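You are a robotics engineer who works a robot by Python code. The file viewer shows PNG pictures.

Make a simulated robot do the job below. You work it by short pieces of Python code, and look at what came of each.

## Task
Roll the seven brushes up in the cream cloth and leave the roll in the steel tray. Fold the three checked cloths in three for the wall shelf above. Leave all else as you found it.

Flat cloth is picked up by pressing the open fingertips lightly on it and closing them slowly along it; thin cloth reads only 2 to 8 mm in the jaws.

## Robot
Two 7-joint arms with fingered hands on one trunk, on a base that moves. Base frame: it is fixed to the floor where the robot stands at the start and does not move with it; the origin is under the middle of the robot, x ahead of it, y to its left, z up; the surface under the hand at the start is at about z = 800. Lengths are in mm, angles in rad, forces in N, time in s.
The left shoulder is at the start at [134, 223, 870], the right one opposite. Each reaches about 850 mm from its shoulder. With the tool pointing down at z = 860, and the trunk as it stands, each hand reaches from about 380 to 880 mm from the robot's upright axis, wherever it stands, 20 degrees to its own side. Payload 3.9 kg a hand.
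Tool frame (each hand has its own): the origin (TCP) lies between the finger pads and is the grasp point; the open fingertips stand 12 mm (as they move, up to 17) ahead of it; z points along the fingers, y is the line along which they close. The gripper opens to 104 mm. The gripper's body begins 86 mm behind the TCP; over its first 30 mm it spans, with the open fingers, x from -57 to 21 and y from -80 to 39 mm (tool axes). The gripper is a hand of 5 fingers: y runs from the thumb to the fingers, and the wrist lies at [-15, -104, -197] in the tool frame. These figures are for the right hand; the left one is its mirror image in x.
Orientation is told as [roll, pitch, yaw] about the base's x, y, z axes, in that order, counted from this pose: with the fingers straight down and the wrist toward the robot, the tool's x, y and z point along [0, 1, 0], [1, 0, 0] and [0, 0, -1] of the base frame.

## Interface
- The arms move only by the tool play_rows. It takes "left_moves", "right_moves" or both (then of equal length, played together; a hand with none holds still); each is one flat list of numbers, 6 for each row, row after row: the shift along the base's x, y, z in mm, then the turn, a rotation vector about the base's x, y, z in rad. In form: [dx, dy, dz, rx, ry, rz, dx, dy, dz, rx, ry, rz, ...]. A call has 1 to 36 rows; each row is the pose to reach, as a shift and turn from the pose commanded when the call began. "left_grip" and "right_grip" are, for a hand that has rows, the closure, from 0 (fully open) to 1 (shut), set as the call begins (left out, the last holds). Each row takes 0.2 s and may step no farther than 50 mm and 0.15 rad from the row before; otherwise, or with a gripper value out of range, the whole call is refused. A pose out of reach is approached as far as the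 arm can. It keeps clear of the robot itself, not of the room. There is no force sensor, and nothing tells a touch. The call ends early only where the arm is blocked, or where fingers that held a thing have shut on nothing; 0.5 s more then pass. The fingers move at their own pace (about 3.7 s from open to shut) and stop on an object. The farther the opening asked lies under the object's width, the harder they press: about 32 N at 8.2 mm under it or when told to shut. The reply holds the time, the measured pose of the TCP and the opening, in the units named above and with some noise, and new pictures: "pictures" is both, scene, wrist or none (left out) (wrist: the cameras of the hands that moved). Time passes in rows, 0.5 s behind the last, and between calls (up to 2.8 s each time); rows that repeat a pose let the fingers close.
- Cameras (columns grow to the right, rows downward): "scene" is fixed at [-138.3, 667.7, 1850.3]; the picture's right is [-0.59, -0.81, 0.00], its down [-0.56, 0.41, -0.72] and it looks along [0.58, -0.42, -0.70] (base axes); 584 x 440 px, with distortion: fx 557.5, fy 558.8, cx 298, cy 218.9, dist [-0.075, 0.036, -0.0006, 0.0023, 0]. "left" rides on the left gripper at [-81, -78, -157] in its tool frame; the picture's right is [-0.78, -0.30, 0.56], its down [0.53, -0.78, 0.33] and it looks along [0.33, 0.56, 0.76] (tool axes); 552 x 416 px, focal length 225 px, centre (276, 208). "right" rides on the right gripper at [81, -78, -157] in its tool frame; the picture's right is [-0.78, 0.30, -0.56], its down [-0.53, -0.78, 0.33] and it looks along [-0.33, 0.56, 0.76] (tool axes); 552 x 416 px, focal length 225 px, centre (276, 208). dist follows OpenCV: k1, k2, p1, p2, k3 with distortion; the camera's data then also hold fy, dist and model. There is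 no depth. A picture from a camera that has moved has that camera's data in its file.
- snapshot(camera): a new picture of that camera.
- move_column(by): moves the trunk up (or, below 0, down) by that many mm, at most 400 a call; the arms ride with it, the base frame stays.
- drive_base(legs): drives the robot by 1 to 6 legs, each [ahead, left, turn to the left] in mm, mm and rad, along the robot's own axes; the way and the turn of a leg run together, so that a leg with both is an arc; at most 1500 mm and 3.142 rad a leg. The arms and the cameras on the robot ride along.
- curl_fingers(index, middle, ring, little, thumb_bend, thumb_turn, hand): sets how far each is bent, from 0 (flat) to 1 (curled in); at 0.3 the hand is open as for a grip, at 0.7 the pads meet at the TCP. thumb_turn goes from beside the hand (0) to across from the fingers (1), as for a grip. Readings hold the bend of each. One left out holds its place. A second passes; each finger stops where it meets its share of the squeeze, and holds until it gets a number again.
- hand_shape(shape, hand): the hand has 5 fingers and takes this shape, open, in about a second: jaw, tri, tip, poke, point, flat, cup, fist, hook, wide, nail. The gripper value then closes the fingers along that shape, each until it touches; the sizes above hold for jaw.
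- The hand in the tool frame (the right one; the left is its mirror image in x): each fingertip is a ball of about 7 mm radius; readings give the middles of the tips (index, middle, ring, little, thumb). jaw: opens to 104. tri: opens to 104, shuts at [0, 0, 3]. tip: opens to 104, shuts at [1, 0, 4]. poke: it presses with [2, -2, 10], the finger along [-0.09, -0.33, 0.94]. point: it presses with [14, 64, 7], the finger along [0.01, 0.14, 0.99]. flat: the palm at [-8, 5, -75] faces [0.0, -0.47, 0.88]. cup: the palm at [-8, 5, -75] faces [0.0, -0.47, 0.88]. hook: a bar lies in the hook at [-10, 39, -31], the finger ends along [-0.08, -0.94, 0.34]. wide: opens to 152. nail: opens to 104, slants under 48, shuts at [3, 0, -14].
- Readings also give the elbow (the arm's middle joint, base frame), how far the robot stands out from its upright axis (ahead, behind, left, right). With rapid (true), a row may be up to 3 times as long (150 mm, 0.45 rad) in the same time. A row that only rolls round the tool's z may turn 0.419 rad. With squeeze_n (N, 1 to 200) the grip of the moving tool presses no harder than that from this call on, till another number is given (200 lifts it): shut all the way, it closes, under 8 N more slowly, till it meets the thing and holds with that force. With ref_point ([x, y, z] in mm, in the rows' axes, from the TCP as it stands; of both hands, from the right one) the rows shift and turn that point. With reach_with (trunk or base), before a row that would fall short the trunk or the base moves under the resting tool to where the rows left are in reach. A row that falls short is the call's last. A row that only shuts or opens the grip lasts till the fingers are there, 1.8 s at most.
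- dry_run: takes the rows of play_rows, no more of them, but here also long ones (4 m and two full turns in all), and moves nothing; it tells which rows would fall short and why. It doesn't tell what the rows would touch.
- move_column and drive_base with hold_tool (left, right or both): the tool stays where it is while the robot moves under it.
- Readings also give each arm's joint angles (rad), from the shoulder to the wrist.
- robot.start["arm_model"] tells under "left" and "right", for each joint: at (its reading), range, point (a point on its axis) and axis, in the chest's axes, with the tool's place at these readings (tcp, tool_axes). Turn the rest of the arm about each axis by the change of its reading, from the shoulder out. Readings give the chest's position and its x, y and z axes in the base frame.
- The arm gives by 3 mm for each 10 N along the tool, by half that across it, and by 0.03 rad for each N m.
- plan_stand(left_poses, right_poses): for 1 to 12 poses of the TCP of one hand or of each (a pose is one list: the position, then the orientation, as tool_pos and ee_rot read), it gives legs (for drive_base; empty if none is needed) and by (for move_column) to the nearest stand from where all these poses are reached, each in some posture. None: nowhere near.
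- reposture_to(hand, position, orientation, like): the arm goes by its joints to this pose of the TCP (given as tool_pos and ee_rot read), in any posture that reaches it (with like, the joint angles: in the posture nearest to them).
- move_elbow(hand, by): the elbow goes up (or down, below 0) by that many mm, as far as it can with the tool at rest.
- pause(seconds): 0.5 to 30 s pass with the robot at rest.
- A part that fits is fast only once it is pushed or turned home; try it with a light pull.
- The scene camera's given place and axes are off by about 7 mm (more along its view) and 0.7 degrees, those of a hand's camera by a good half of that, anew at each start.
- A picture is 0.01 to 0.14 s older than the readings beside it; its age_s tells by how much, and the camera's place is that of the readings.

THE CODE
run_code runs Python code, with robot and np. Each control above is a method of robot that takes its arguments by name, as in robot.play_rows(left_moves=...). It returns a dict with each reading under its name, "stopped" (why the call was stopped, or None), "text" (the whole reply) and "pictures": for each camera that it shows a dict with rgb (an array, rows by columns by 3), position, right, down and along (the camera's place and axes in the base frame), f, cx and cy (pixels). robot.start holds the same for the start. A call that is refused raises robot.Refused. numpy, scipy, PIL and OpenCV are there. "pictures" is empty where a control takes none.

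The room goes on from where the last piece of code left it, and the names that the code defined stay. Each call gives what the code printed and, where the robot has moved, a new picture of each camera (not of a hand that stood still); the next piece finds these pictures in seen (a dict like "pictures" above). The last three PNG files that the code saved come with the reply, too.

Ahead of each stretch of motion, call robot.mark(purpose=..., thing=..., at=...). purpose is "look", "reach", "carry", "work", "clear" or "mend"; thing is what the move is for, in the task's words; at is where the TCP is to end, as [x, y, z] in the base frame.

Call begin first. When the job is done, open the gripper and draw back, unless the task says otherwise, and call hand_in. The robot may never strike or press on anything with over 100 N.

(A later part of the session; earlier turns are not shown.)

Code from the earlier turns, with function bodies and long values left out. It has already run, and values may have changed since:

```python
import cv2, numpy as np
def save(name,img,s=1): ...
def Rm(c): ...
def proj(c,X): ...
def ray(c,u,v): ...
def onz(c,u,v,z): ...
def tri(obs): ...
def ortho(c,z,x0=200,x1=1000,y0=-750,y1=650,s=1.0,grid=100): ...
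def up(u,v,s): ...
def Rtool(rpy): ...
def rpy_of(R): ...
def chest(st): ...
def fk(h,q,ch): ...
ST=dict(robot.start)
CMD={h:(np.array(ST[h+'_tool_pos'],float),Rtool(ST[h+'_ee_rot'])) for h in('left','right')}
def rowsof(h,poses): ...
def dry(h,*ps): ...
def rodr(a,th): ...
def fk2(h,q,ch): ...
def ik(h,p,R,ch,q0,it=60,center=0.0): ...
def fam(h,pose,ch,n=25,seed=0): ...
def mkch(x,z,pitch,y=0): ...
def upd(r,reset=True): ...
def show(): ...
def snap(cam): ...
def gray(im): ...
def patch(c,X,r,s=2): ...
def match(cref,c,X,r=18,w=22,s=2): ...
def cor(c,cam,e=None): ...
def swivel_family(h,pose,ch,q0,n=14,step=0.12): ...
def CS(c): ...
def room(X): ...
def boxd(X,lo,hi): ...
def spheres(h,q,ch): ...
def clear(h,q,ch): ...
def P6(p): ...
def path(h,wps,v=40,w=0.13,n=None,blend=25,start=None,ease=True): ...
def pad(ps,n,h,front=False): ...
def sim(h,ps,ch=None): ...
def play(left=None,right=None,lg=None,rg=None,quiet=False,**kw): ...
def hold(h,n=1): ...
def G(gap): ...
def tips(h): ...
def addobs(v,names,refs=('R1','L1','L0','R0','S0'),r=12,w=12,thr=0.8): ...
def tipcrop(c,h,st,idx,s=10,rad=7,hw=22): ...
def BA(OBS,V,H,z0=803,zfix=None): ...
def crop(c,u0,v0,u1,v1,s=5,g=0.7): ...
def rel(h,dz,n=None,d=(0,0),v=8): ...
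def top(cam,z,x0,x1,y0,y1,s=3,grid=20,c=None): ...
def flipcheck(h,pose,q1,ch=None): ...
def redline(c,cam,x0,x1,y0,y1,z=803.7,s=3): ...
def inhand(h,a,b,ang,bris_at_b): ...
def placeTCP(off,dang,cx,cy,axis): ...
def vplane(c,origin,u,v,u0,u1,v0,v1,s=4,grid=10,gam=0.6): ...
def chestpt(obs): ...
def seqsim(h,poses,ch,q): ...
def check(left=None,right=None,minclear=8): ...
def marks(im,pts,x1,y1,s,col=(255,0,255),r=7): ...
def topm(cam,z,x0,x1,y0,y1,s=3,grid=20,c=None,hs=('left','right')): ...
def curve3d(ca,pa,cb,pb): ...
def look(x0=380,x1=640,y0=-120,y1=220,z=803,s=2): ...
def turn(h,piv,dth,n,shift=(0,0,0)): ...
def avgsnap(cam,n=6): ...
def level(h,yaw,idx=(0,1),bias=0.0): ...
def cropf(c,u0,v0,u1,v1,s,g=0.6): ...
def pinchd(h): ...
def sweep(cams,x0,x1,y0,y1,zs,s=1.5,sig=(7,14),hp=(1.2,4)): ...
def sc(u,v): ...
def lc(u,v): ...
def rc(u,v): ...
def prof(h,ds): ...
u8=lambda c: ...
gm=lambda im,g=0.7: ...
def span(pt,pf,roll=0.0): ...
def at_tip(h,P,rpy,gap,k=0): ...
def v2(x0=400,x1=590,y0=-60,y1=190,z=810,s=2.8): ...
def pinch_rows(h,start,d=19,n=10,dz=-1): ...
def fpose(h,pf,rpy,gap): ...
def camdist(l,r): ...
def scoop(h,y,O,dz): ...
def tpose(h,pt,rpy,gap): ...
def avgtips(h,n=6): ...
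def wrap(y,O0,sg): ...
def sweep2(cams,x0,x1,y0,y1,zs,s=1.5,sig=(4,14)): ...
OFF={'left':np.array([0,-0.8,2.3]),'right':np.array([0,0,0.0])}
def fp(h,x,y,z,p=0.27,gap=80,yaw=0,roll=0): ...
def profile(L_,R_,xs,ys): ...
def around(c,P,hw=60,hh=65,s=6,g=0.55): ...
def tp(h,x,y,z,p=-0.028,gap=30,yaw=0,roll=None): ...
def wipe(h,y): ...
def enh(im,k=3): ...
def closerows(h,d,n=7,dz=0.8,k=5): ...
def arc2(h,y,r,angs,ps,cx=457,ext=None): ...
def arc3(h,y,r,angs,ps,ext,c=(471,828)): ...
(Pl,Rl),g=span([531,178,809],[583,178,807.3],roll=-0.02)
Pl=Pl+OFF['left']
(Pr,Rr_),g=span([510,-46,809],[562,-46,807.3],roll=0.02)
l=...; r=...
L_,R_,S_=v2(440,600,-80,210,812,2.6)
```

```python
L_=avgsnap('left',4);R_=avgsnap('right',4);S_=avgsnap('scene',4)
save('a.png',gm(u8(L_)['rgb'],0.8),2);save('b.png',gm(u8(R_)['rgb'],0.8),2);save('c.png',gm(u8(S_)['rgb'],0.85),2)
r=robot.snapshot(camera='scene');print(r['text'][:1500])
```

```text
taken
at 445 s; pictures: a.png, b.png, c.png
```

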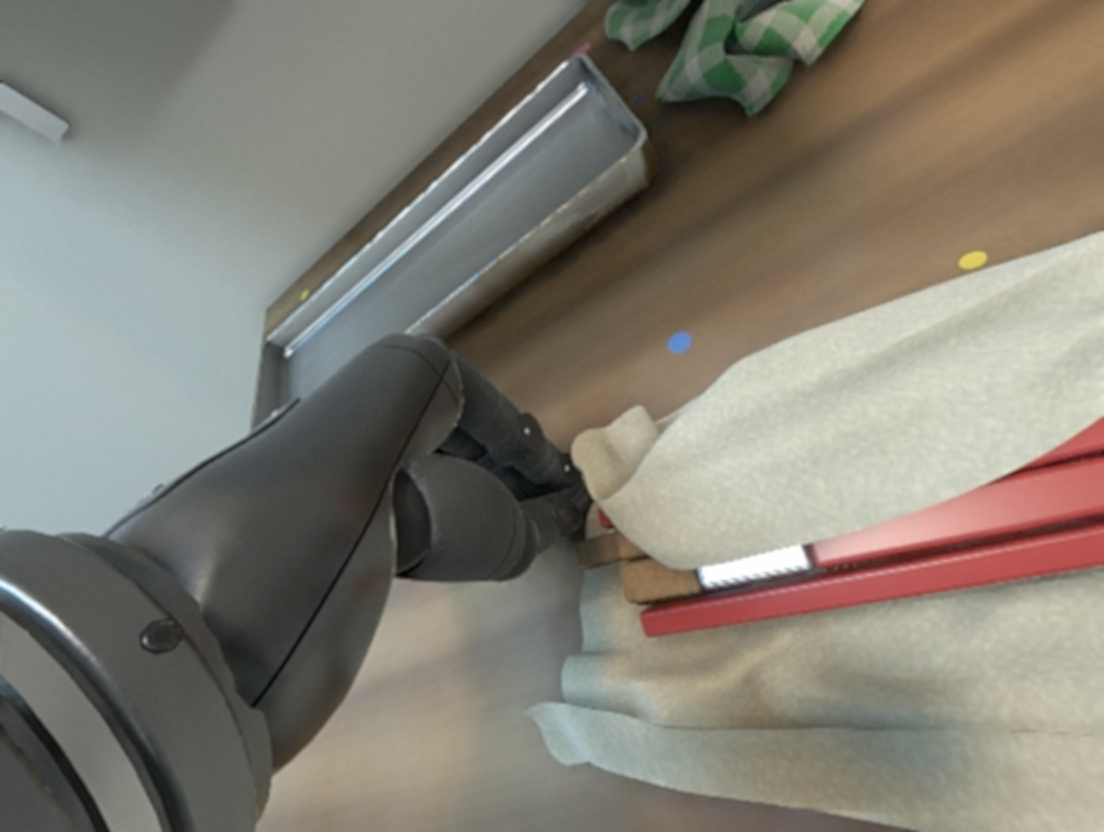

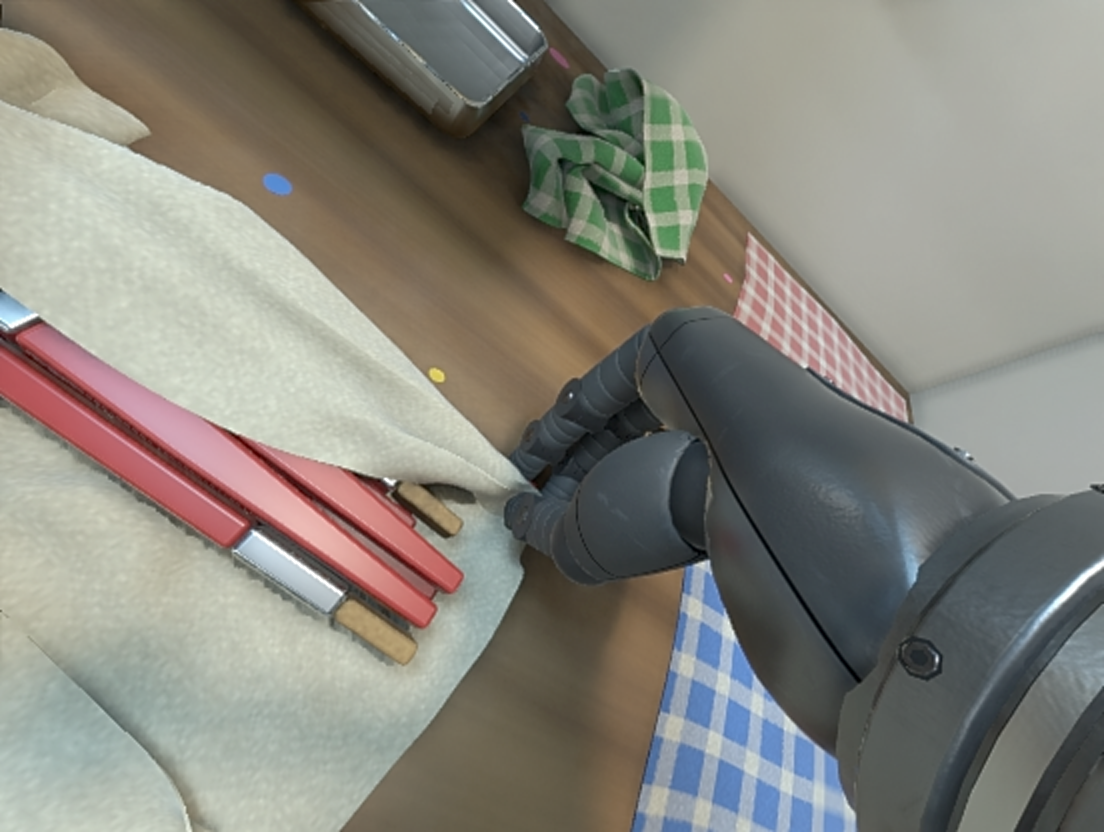

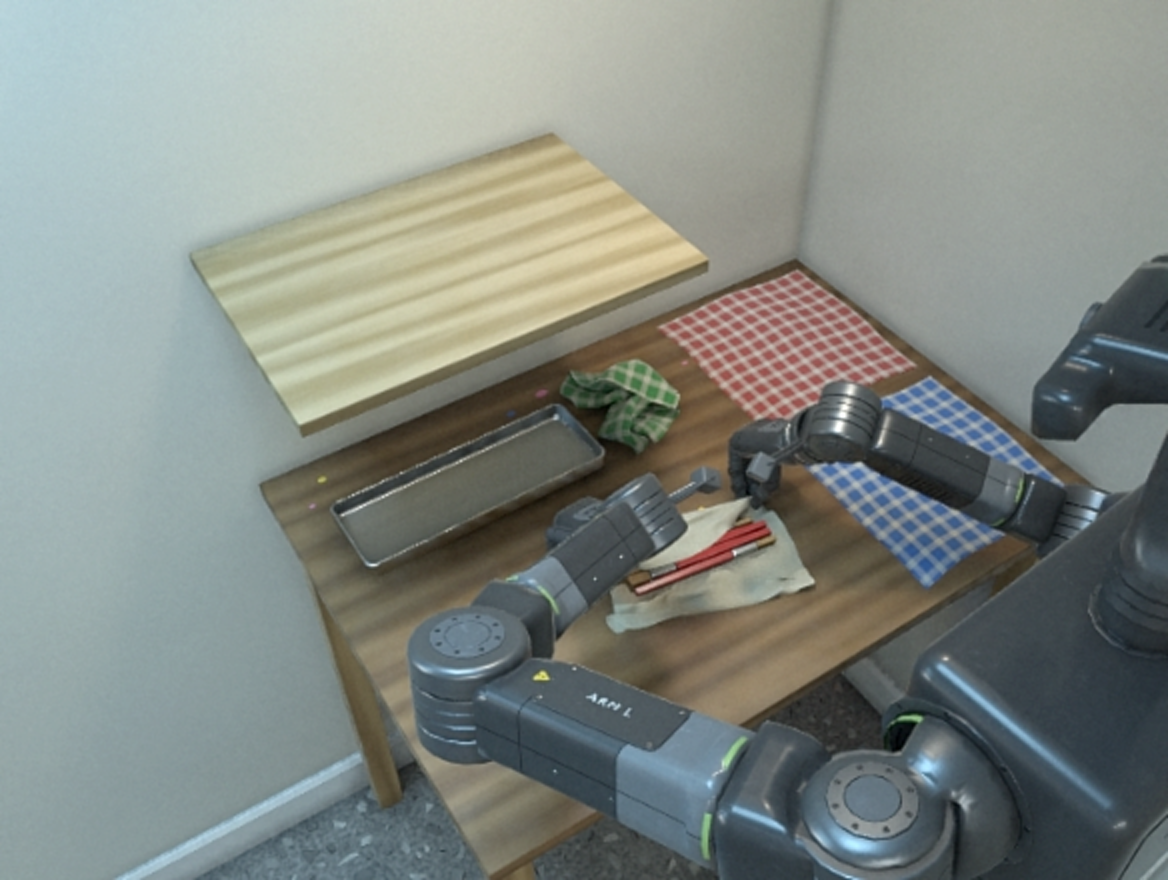

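```python
L_,R_,S_=v2(370,620,-90,220,806,2.4)
save('a.png',gm(topm('scene',804,350,620,-100,230,3,20,c=u8(S_))))
```

```text
at 445 s; pictures: t3.png, s.png, a.png
```

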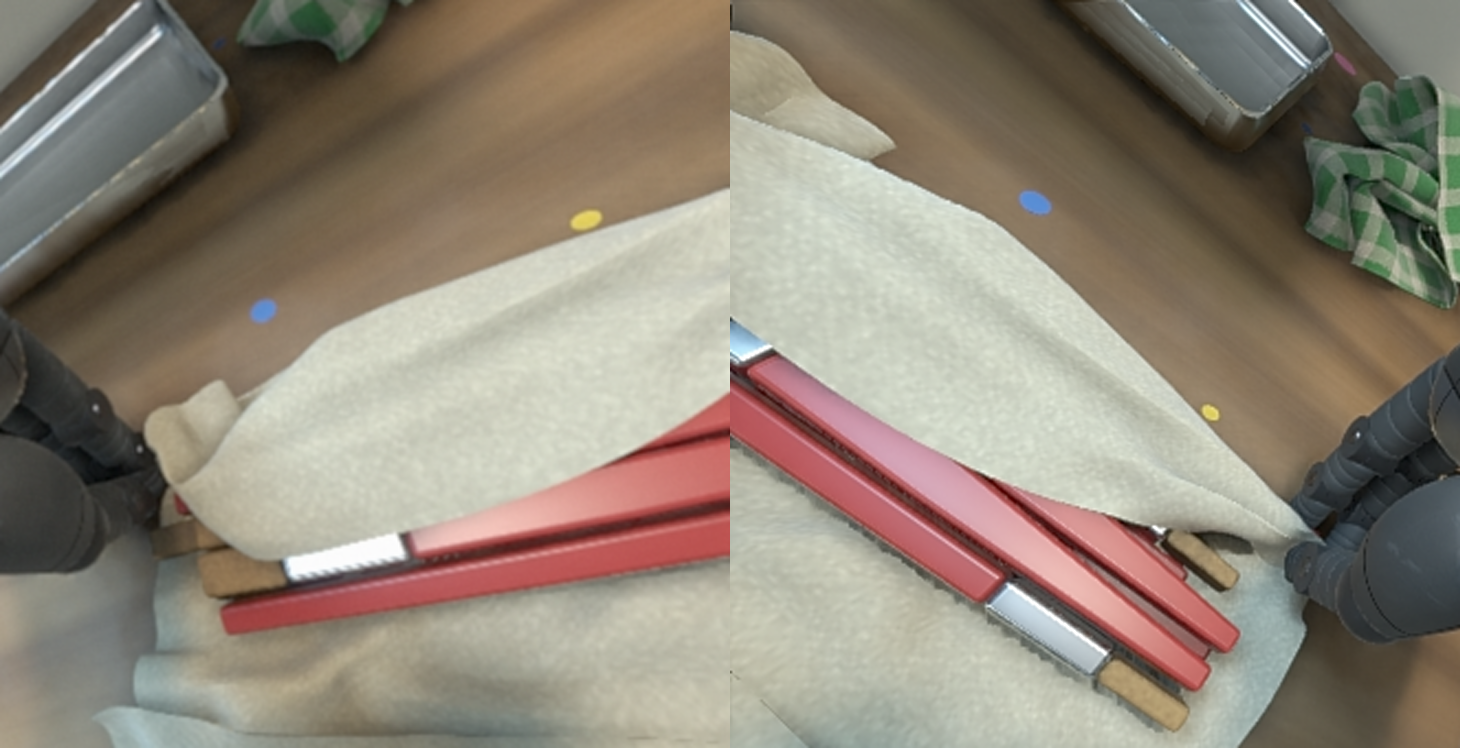

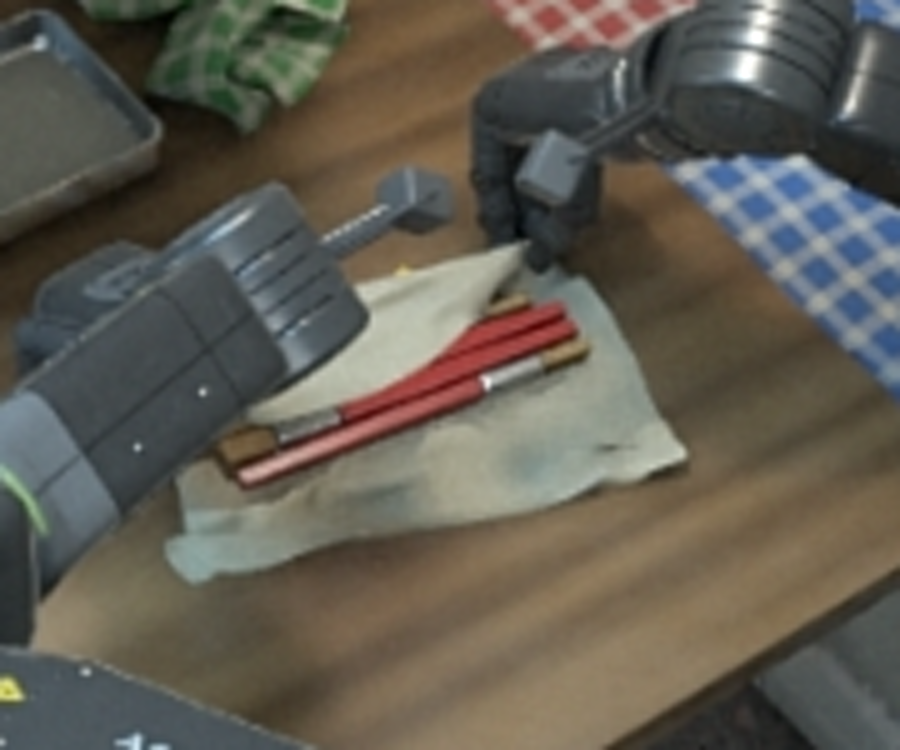

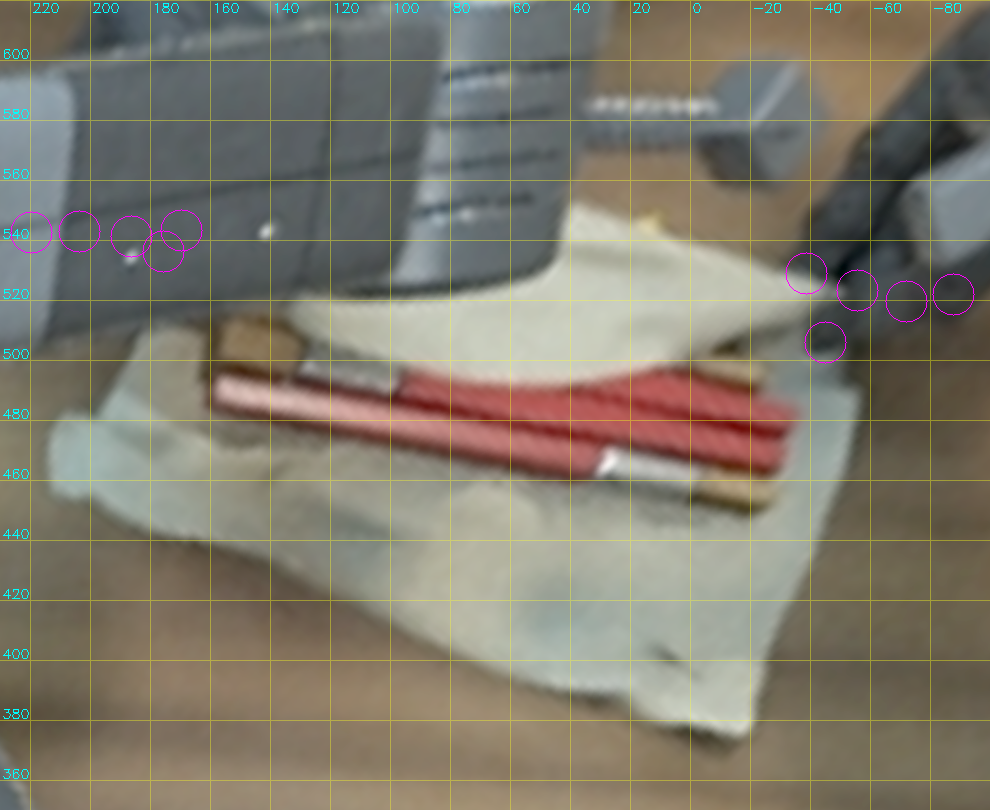

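View /tmp/t.png

```text
The path /tmp/t.png does not exist. Please provide a valid path.
```

```python
save('t.png',np.hstack([gm(topm('left',806,400,620,-90,220,2.4,20,c=u8(L_))),gm(topm('right',806,400,620,-90,220,2.4,20,c=u8(R_)))]))
print(tips('left').round(1),tips('right').round(1))
save('a.png',np.hstack([around(L_,[540,160,815],60,60,6,0.8),around(R_,[510,-35,810],60,60,6,0.8)]))
```

```text
[[543.1 169.6 809.3]
 [541.2 186.3 808.5]
 [542.9 203.5 812.3]
 [542.3 219.4 823.5]
 [536.2 175.4 809.7]] [[528.7 -38.8 807.7]
 [523.2 -55.7 808.3]
 [519.4 -72.3 812.7]
 [521.9 -87.9 823.7]
 [506.  -45.1 809.5]]
crop 231 180 6
crop 199 192 6
at 445 s; pictures: t.png, a.png
```

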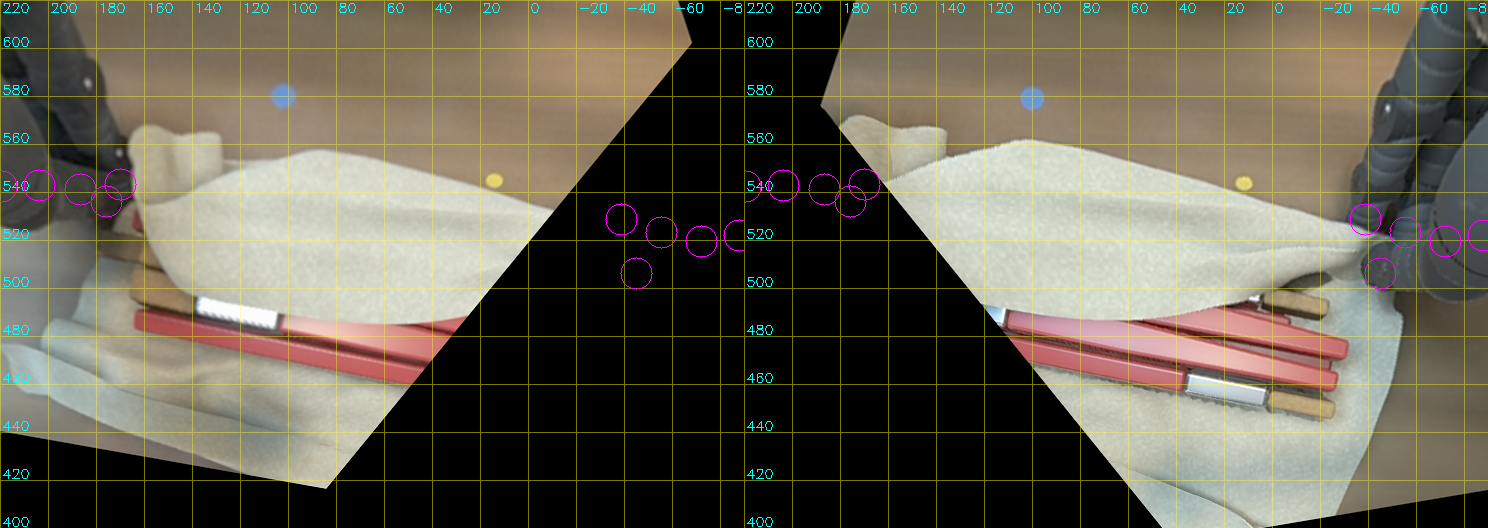

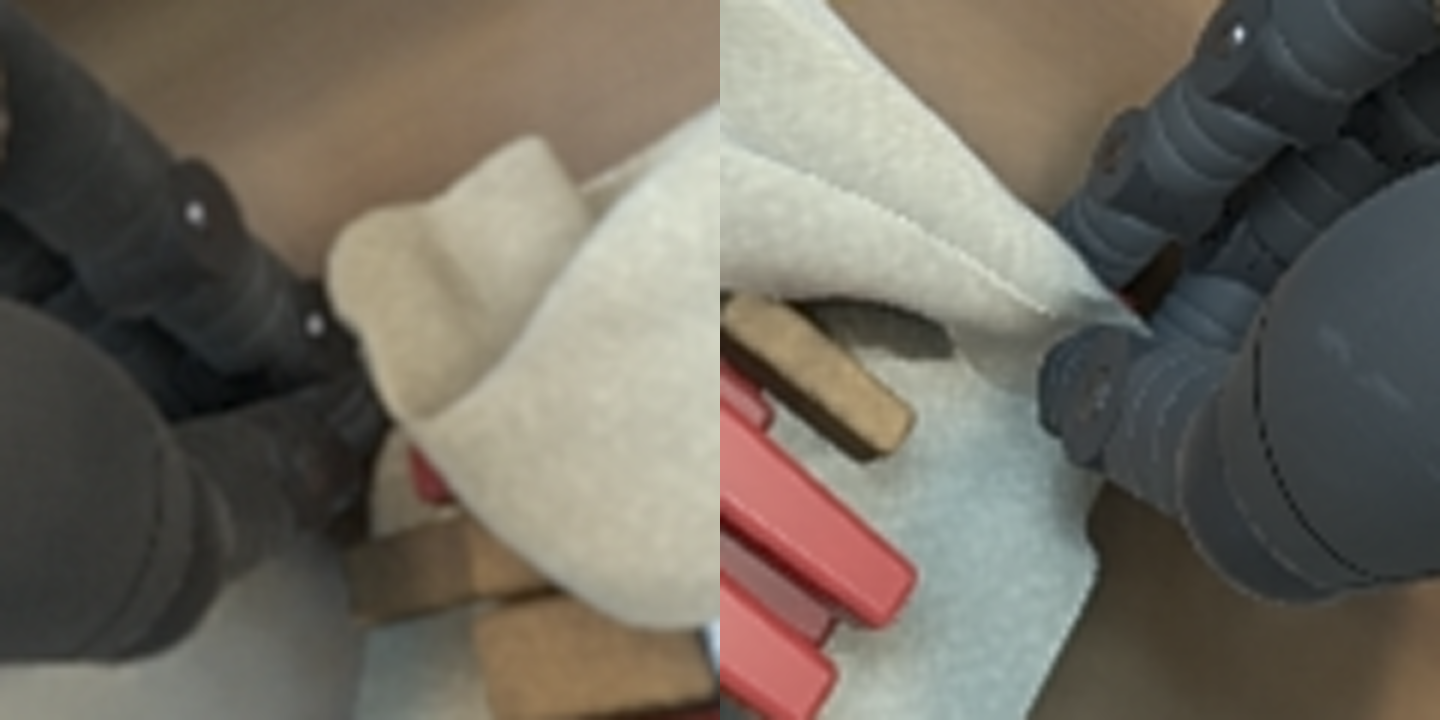

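```python
Lc=cor(L_,'left');Rc=cor(R_,'right')
for n,a,b in [('apex',(745,358),(243,203)),('corner',(642,405),(151,134)),('loop',(575,440),(5,30)),('ferr',(812,557),(28,330))]:
    print(n,tri([(Lc,a[0]/2,a[1]/2),(Rc,b[0]/2,b[1]/2)]))
save('a.png',np.hstack([enh(cropf(L_,270,110,552,310,3,0.9),2.5)]))
save('b.png',np.hstack([enh(cropf(R_,0,0,282,290,3,0.9),2.5)]))
```

```text
apex (array([540.44036375,  87.83463793, 835.54404975]), [[0.1, 0.2], [0.2, -0.1]])
corner (array([554.89277153, 125.83727829, 819.65275008]), [[0.1, 0.2], [0.3, -0.1]])
loop (array([545.59634157, 150.5663076 , 836.53172015]), [[0.7, 2.2], [3.0, -1.6]])
ferr (array([483.85913434, 103.45890544, 817.59468935]), [[0.1, 0.2], [0.3, -0.1]])
at 445 s; pictures: a.png, b.png
```

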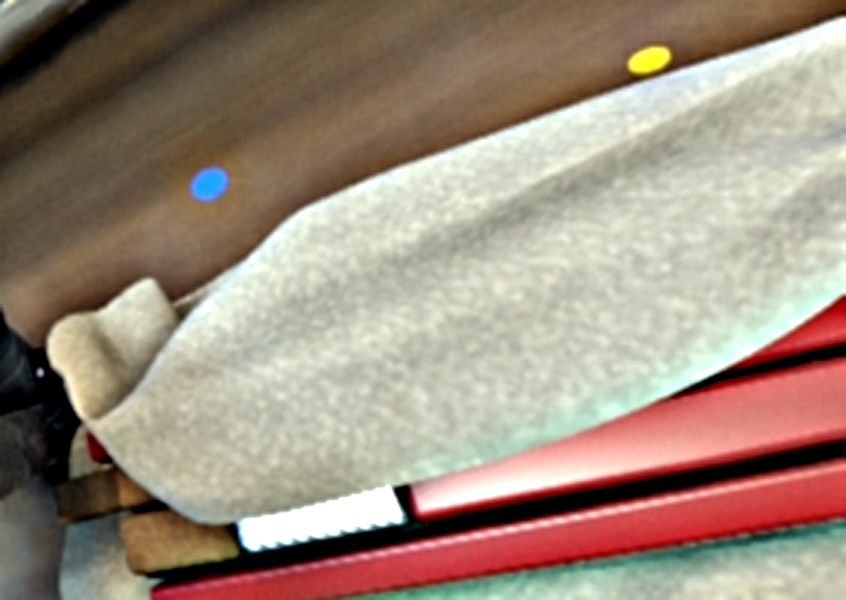

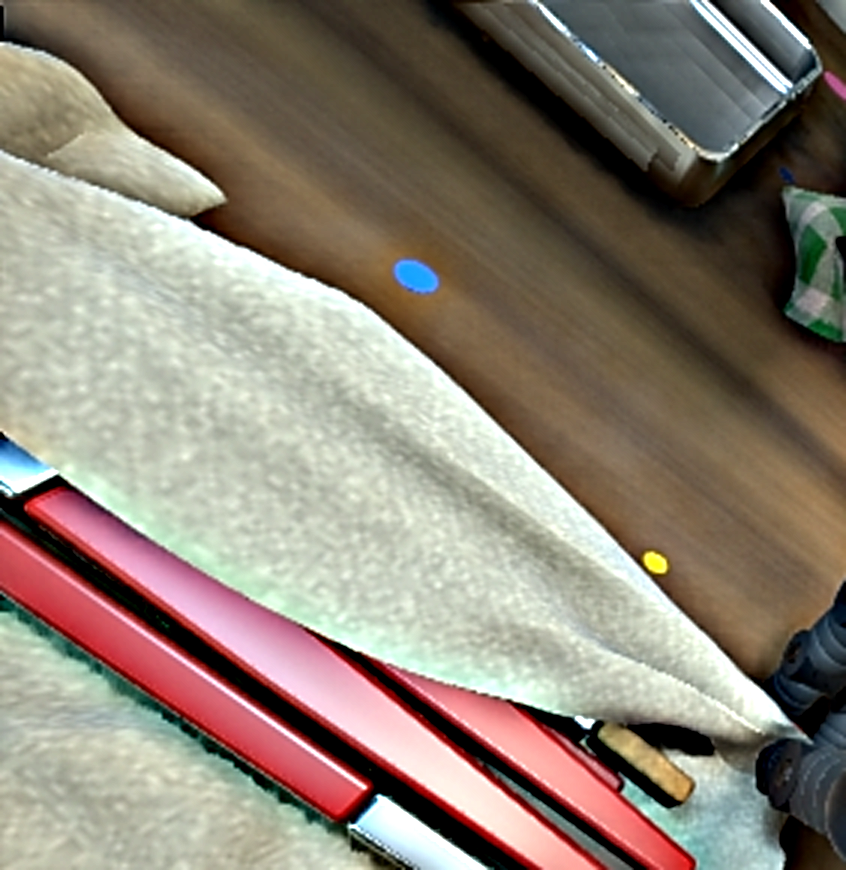

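```python
robot.mark(purpose='mend',thing='cream cloth (let the caught brush down)',at=[528,-46,842])
l=prof('left',[[0,2,2],[0,5,8],[1,7,18],[2,6,30],[3,3,38],[3,0,42]])
r=prof('right',[[0,0,1],[2,0,2],[5,0,4],[7,0,11],[8,0,22],[8,0,30]])
play(l,r,lg=G(38),rg=G(38))
L_,R_,S_=v2(400,620,-90,220,806,2.4)
```

```text
t 446.2 stopped None base [-0.9, 116.4, 0.011] chest [-14.8, 116.4, 1168.9] pitch 0.048 trav [-279.0, 112.0]
  left [544.7, 177.7, 852.2] [-0.023, 0.005, 0.0] gap 37.4 jaw q [1.48, 0.44, -1.76, 1.65, 0.78, -1.16, 1.44] el [320.0, 466.0, 1120.0]
  right [526.9, -45.7, 840.0] [0.017, 0.009, -0.004] gap 39.7 jaw q [0.61, 0.45, -0.58, 1.82, 0.33, -1.5, 0.65] el [202.0, -236.0, 919.0]
at 446 s; pictures: scene, right, left, t.png, t3.png, s.png
```

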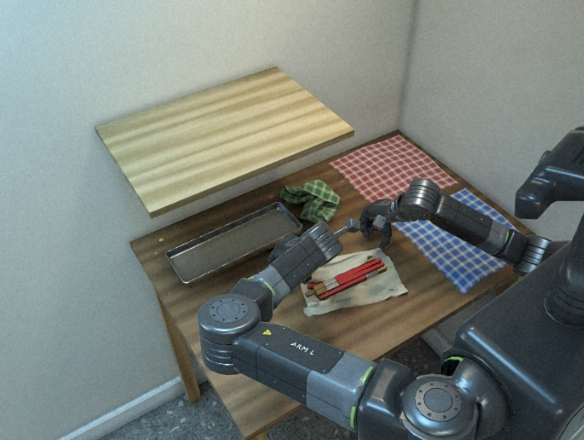

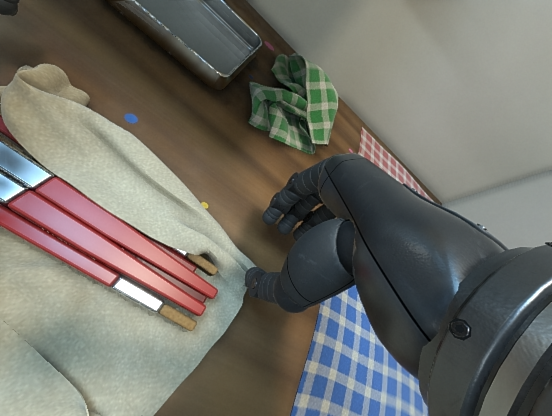

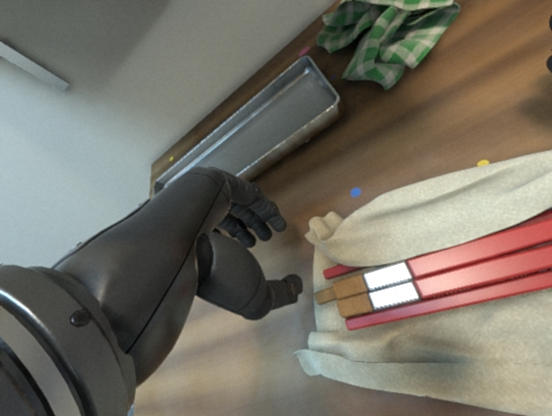

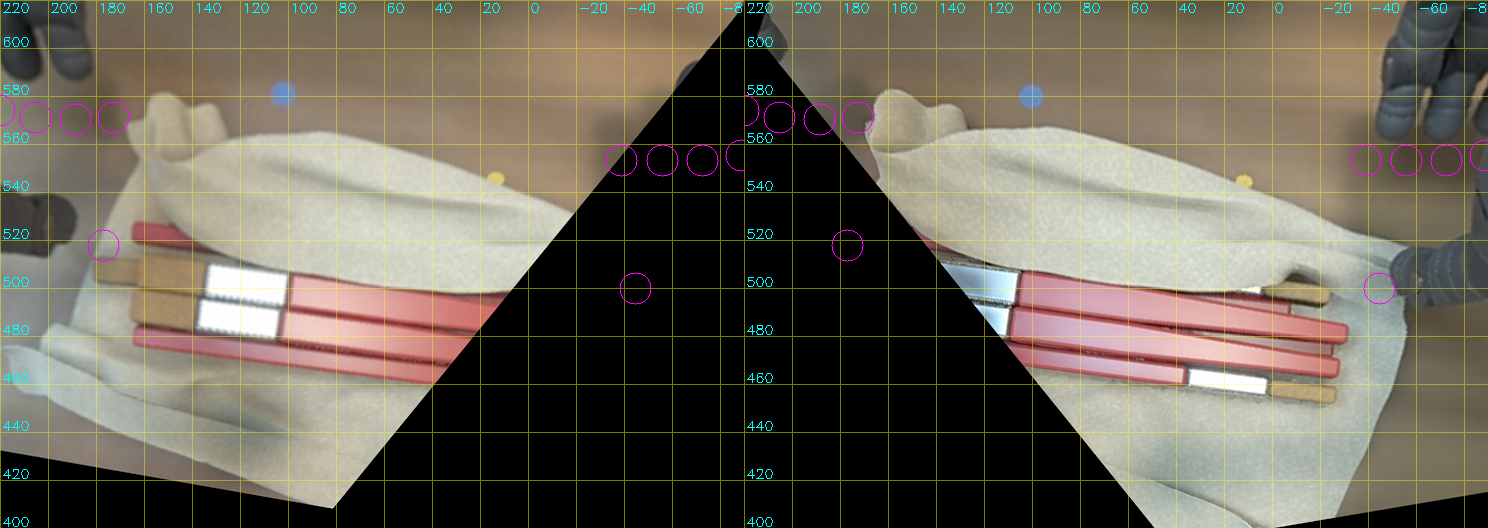

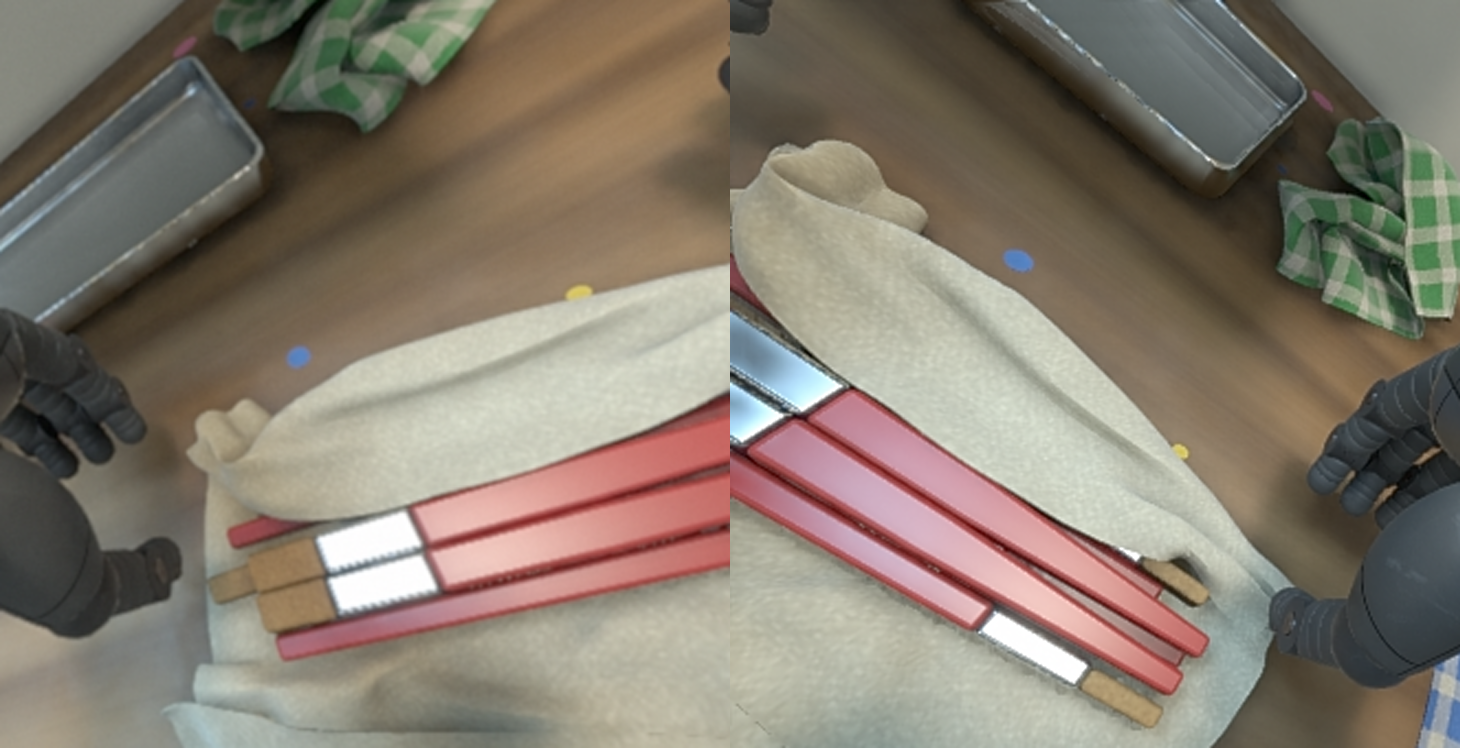

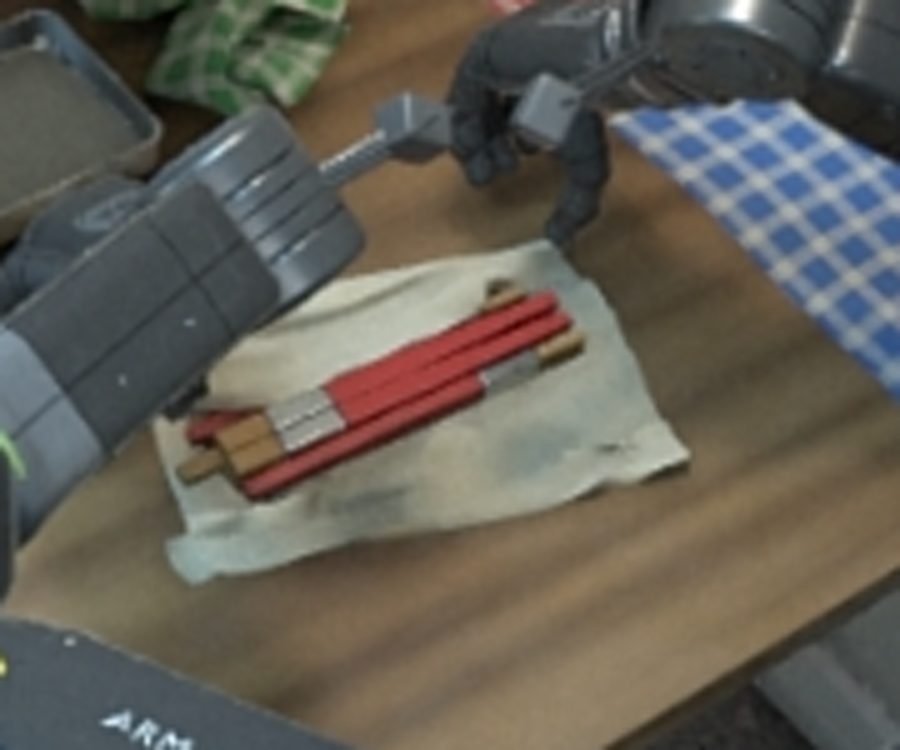

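```python
L_=avgsnap('left',10);R_=avgsnap('right',10)
a=around(L_,[555,145,815],40,40,9,0.9);b=around(R_,[555,140,815],48,40,9,0.9)
save('a.png',np.hstack([enh(a,2),enh(b,2)]))
save('b.png',enh(around(R_,[510,-25,808],55,55,8,0.8),1.8))
```

```text
crop 282 192 9
crop 20 62 9
crop 176 205 8
at 446 s; pictures: a.png, b.png
```

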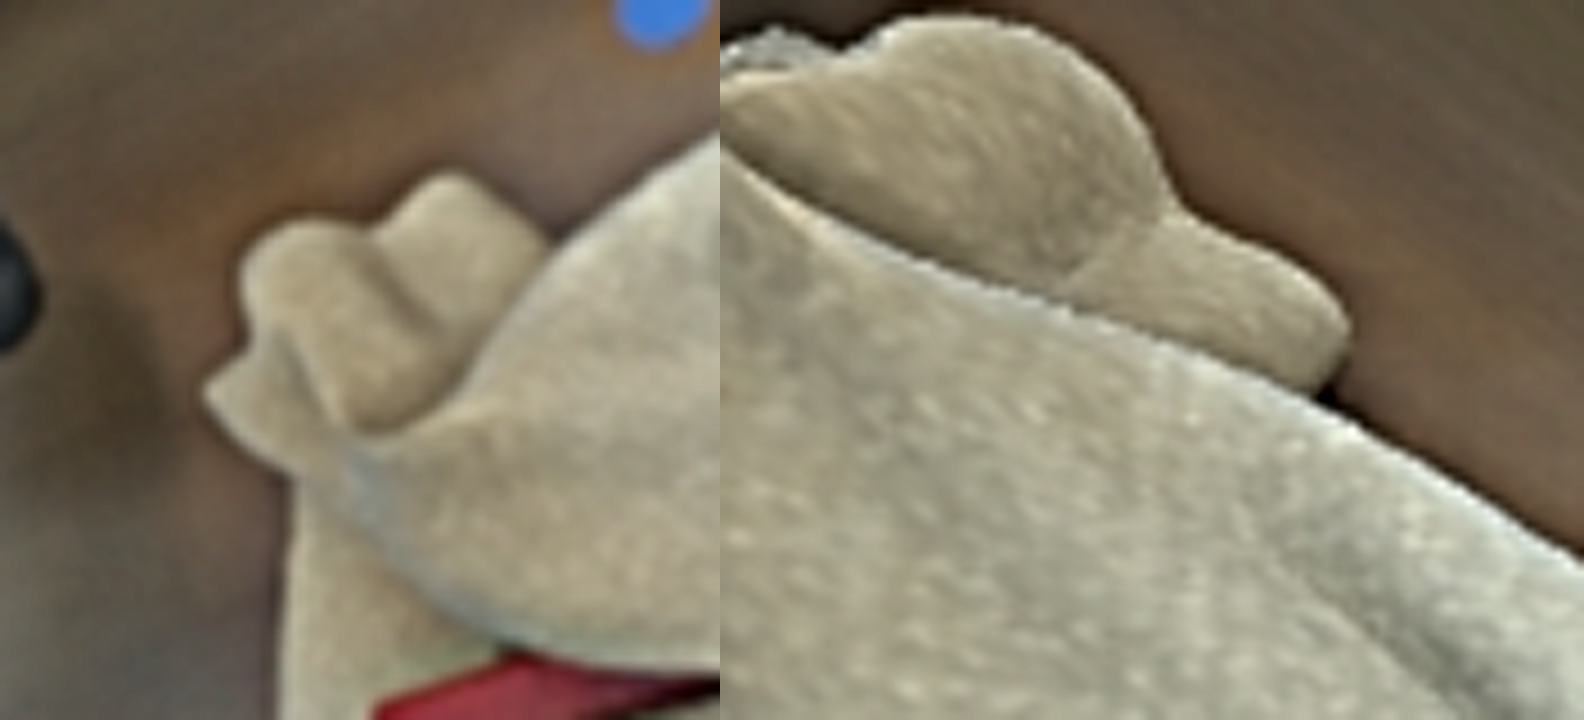

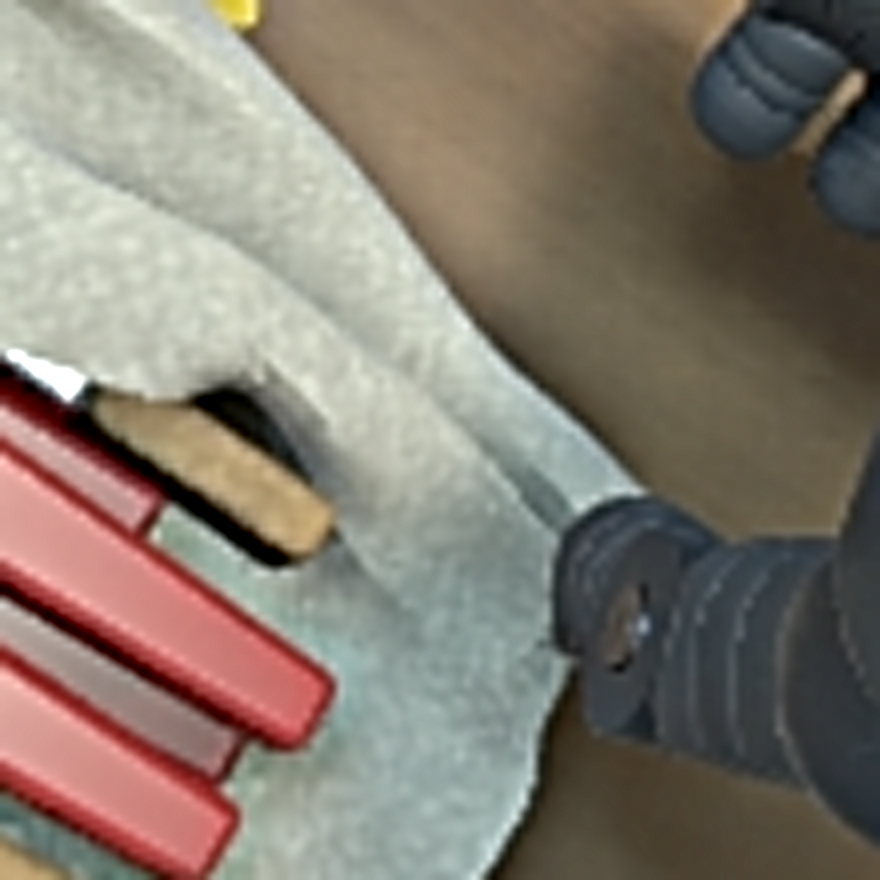

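```python
Lc=cor(L_,'left');Rc=cor(R_,'right')
save('a.png',np.hstack([enh(cropf(L_,290,195,390,275,8,0.9),2),enh(cropf(R_,0,50,100,130,8,0.9),2)]))
for n,a,b in [('loop1',(317,217),(46.7,64)),('valley',(323.7,217.8),(69.8,84.8)),('loop2',(332,211.4),(88.9,97.6)),('junc',(320.3,240.9),(18,74)),('tip',(304.8,235.9),(0.5,86)),('apex',(353/2.2+220,362/2.2),((1020-730)/2.2,293/2.2))]:
    print(n,tri([(Lc,*a),(Rc,*b)]))
for z in (805,815,825,835): print(z,onz(Lc,304.8,235.9,z),proj(Rc,np.array([onz(Lc,304.8,235.9,z)])))
```

```text
loop1 (array([559.40489698, 140.0789032 , 838.5977443 ]), [[0.6, 2.2], [2.8, -1.7]])
valley (array([570.11210335, 139.76515176, 813.437064  ]), [[0.0, 0.2], [0.2, -0.2]])
loop2 (array([575.9971234 , 131.15152225, 804.19449774]), [[0.1, 0.4], [0.4, -0.3]])
junc (array([544.43459095, 148.04958354, 830.67092037]), [[-0.1, -0.3], [-0.5, 0.2]])
tip (array([554.1609173 , 165.2855015 , 808.99065941]), [[5.0, 9.6], [11.6, -11.2]])
apex (array([553.1024934 ,  77.66320783, 850.23963437]), [[8.0, 13.0], [10.0, -13.1]])
805 [567.68845251 167.49339073 805.        ] [[27.86402974 68.43087014]]
815 [562.96411098 164.2870775  815.        ] [[22.58939281 63.01754948]]
825 [558.23976944 161.08076426 825.        ] [[16.64445285 56.9163018 ]]
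835 [553.51542791 157.87445103 835.        ] [[ 9.89276666 49.98709647]]
at 446 s; pictures: a.png
```

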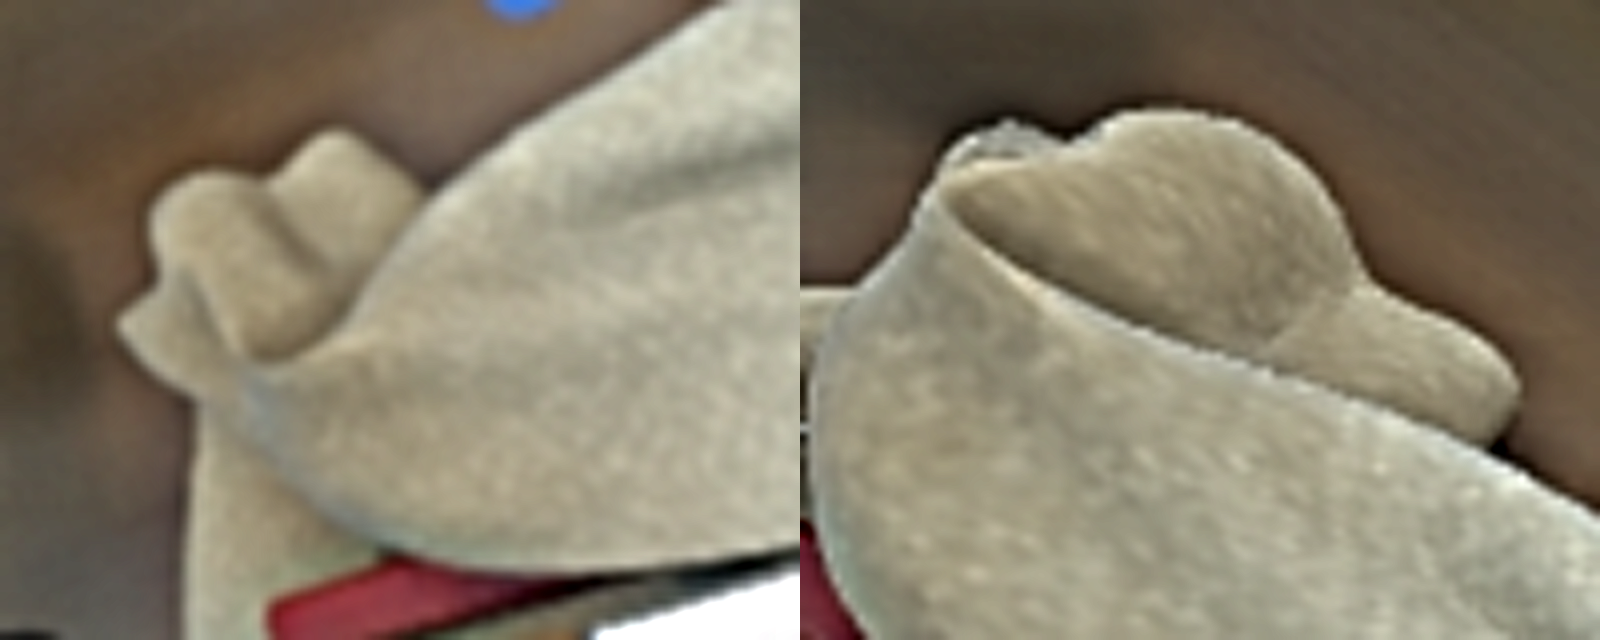

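```python
robot.mark(purpose='mend',thing='cream cloth (take the inner flap by its left corner)',at=[548,153,828])
l=path('left',[[549,158,848,-0.02,0,-0.1],[549,153,829,-0.02,0,-0.1]],v=[14,9],n=5)
play(l,None,quiet=True)
print(tips('left').round(1))
L_=avgsnap('left',4);R_=avgsnap('right',4)
save('a.png',np.hstack([around(L_,[550,150,822],50,45,7,0.8),around(R_,[550,140,822],60,45,7,0.8)]))
```

```text
[[574.  145.6 823.5]
 [575.1 161.4 823.7]
 [577.4 177.9 827.1]
 [581.8 193.  839.9]
 [521.5 155.2 824.6]]
crop 233 202 7
crop 1 54 7
at 448 s; pictures: scene, left, a.png
```

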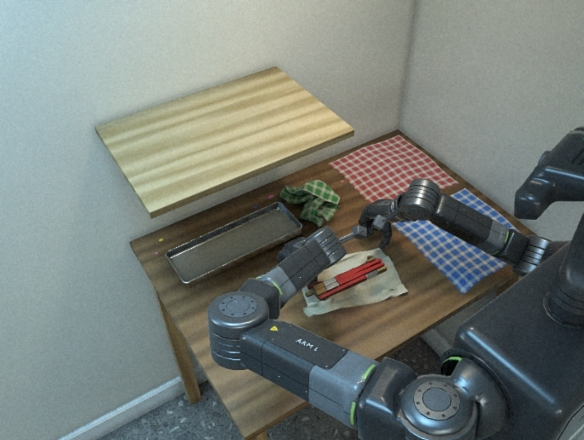

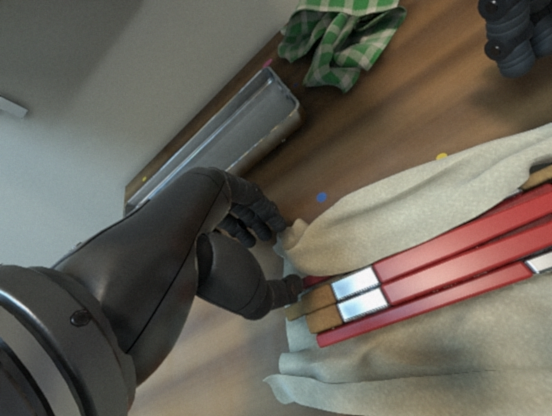

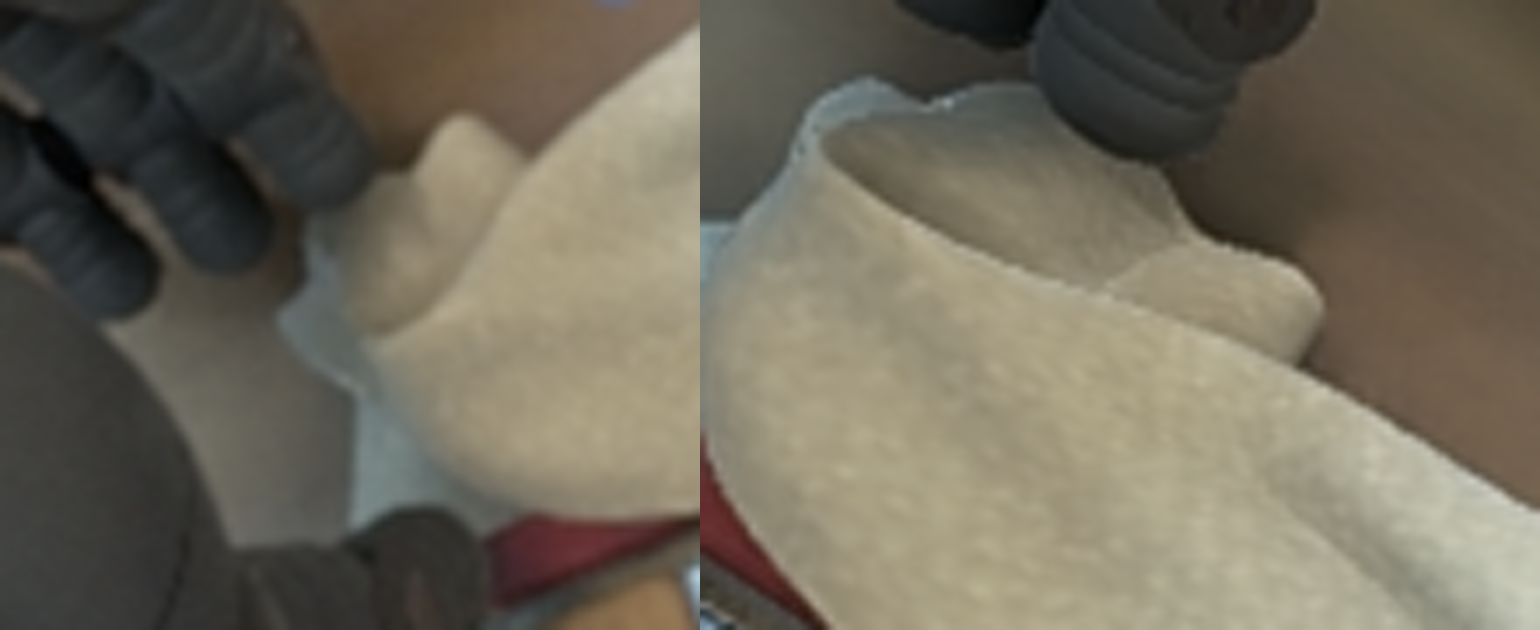

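```python
l=prof('left',[[0,-1,0],[0,-2.5,0],[0,-4,0],[0,-4,0],[0,-4,0],[0,-4,0],[0,-4,0],[0,-4,0]])
play(l,None,lg=1,squeeze_n=12,quiet=True);print(pinchd('left'))
if 12.4<max(pinchd('left'))<19:
    l=path('left',[[546,156,848,-0.02,0,-0.1],[540,166,868,-0.02,-0.03,-0.1]],v=14,n=4)
    play(l,None);print(pinchd('left'))
L_,R_,S_=v2(400,620,-90,220,806,2.4)
```

```text
[13.3 12.2]
t 451.1 stopped None base [-0.9, 116.4, 0.011] chest [-14.9, 116.2, 1168.9] pitch 0.048 trav [-279.0, 112.0]
  left [539.1, 165.9, 866.2] [-0.019, -0.024, -0.103] gap 0.0 jaw q [1.51, 0.45, -1.77, 1.7, 0.77, -1.12, 1.39] el [320.0, 469.0, 1128.0]
  right [527.0, -45.8, 839.6] [0.017, 0.009, -0.004] gap 39.7 jaw q [0.61, 0.45, -0.58, 1.82, 0.33, -1.5, 0.65] el [202.0, -236.0, 919.0]
[12.3 10.8]
at 451 s; pictures: scene, left, t.png, t3.png, s.png
```

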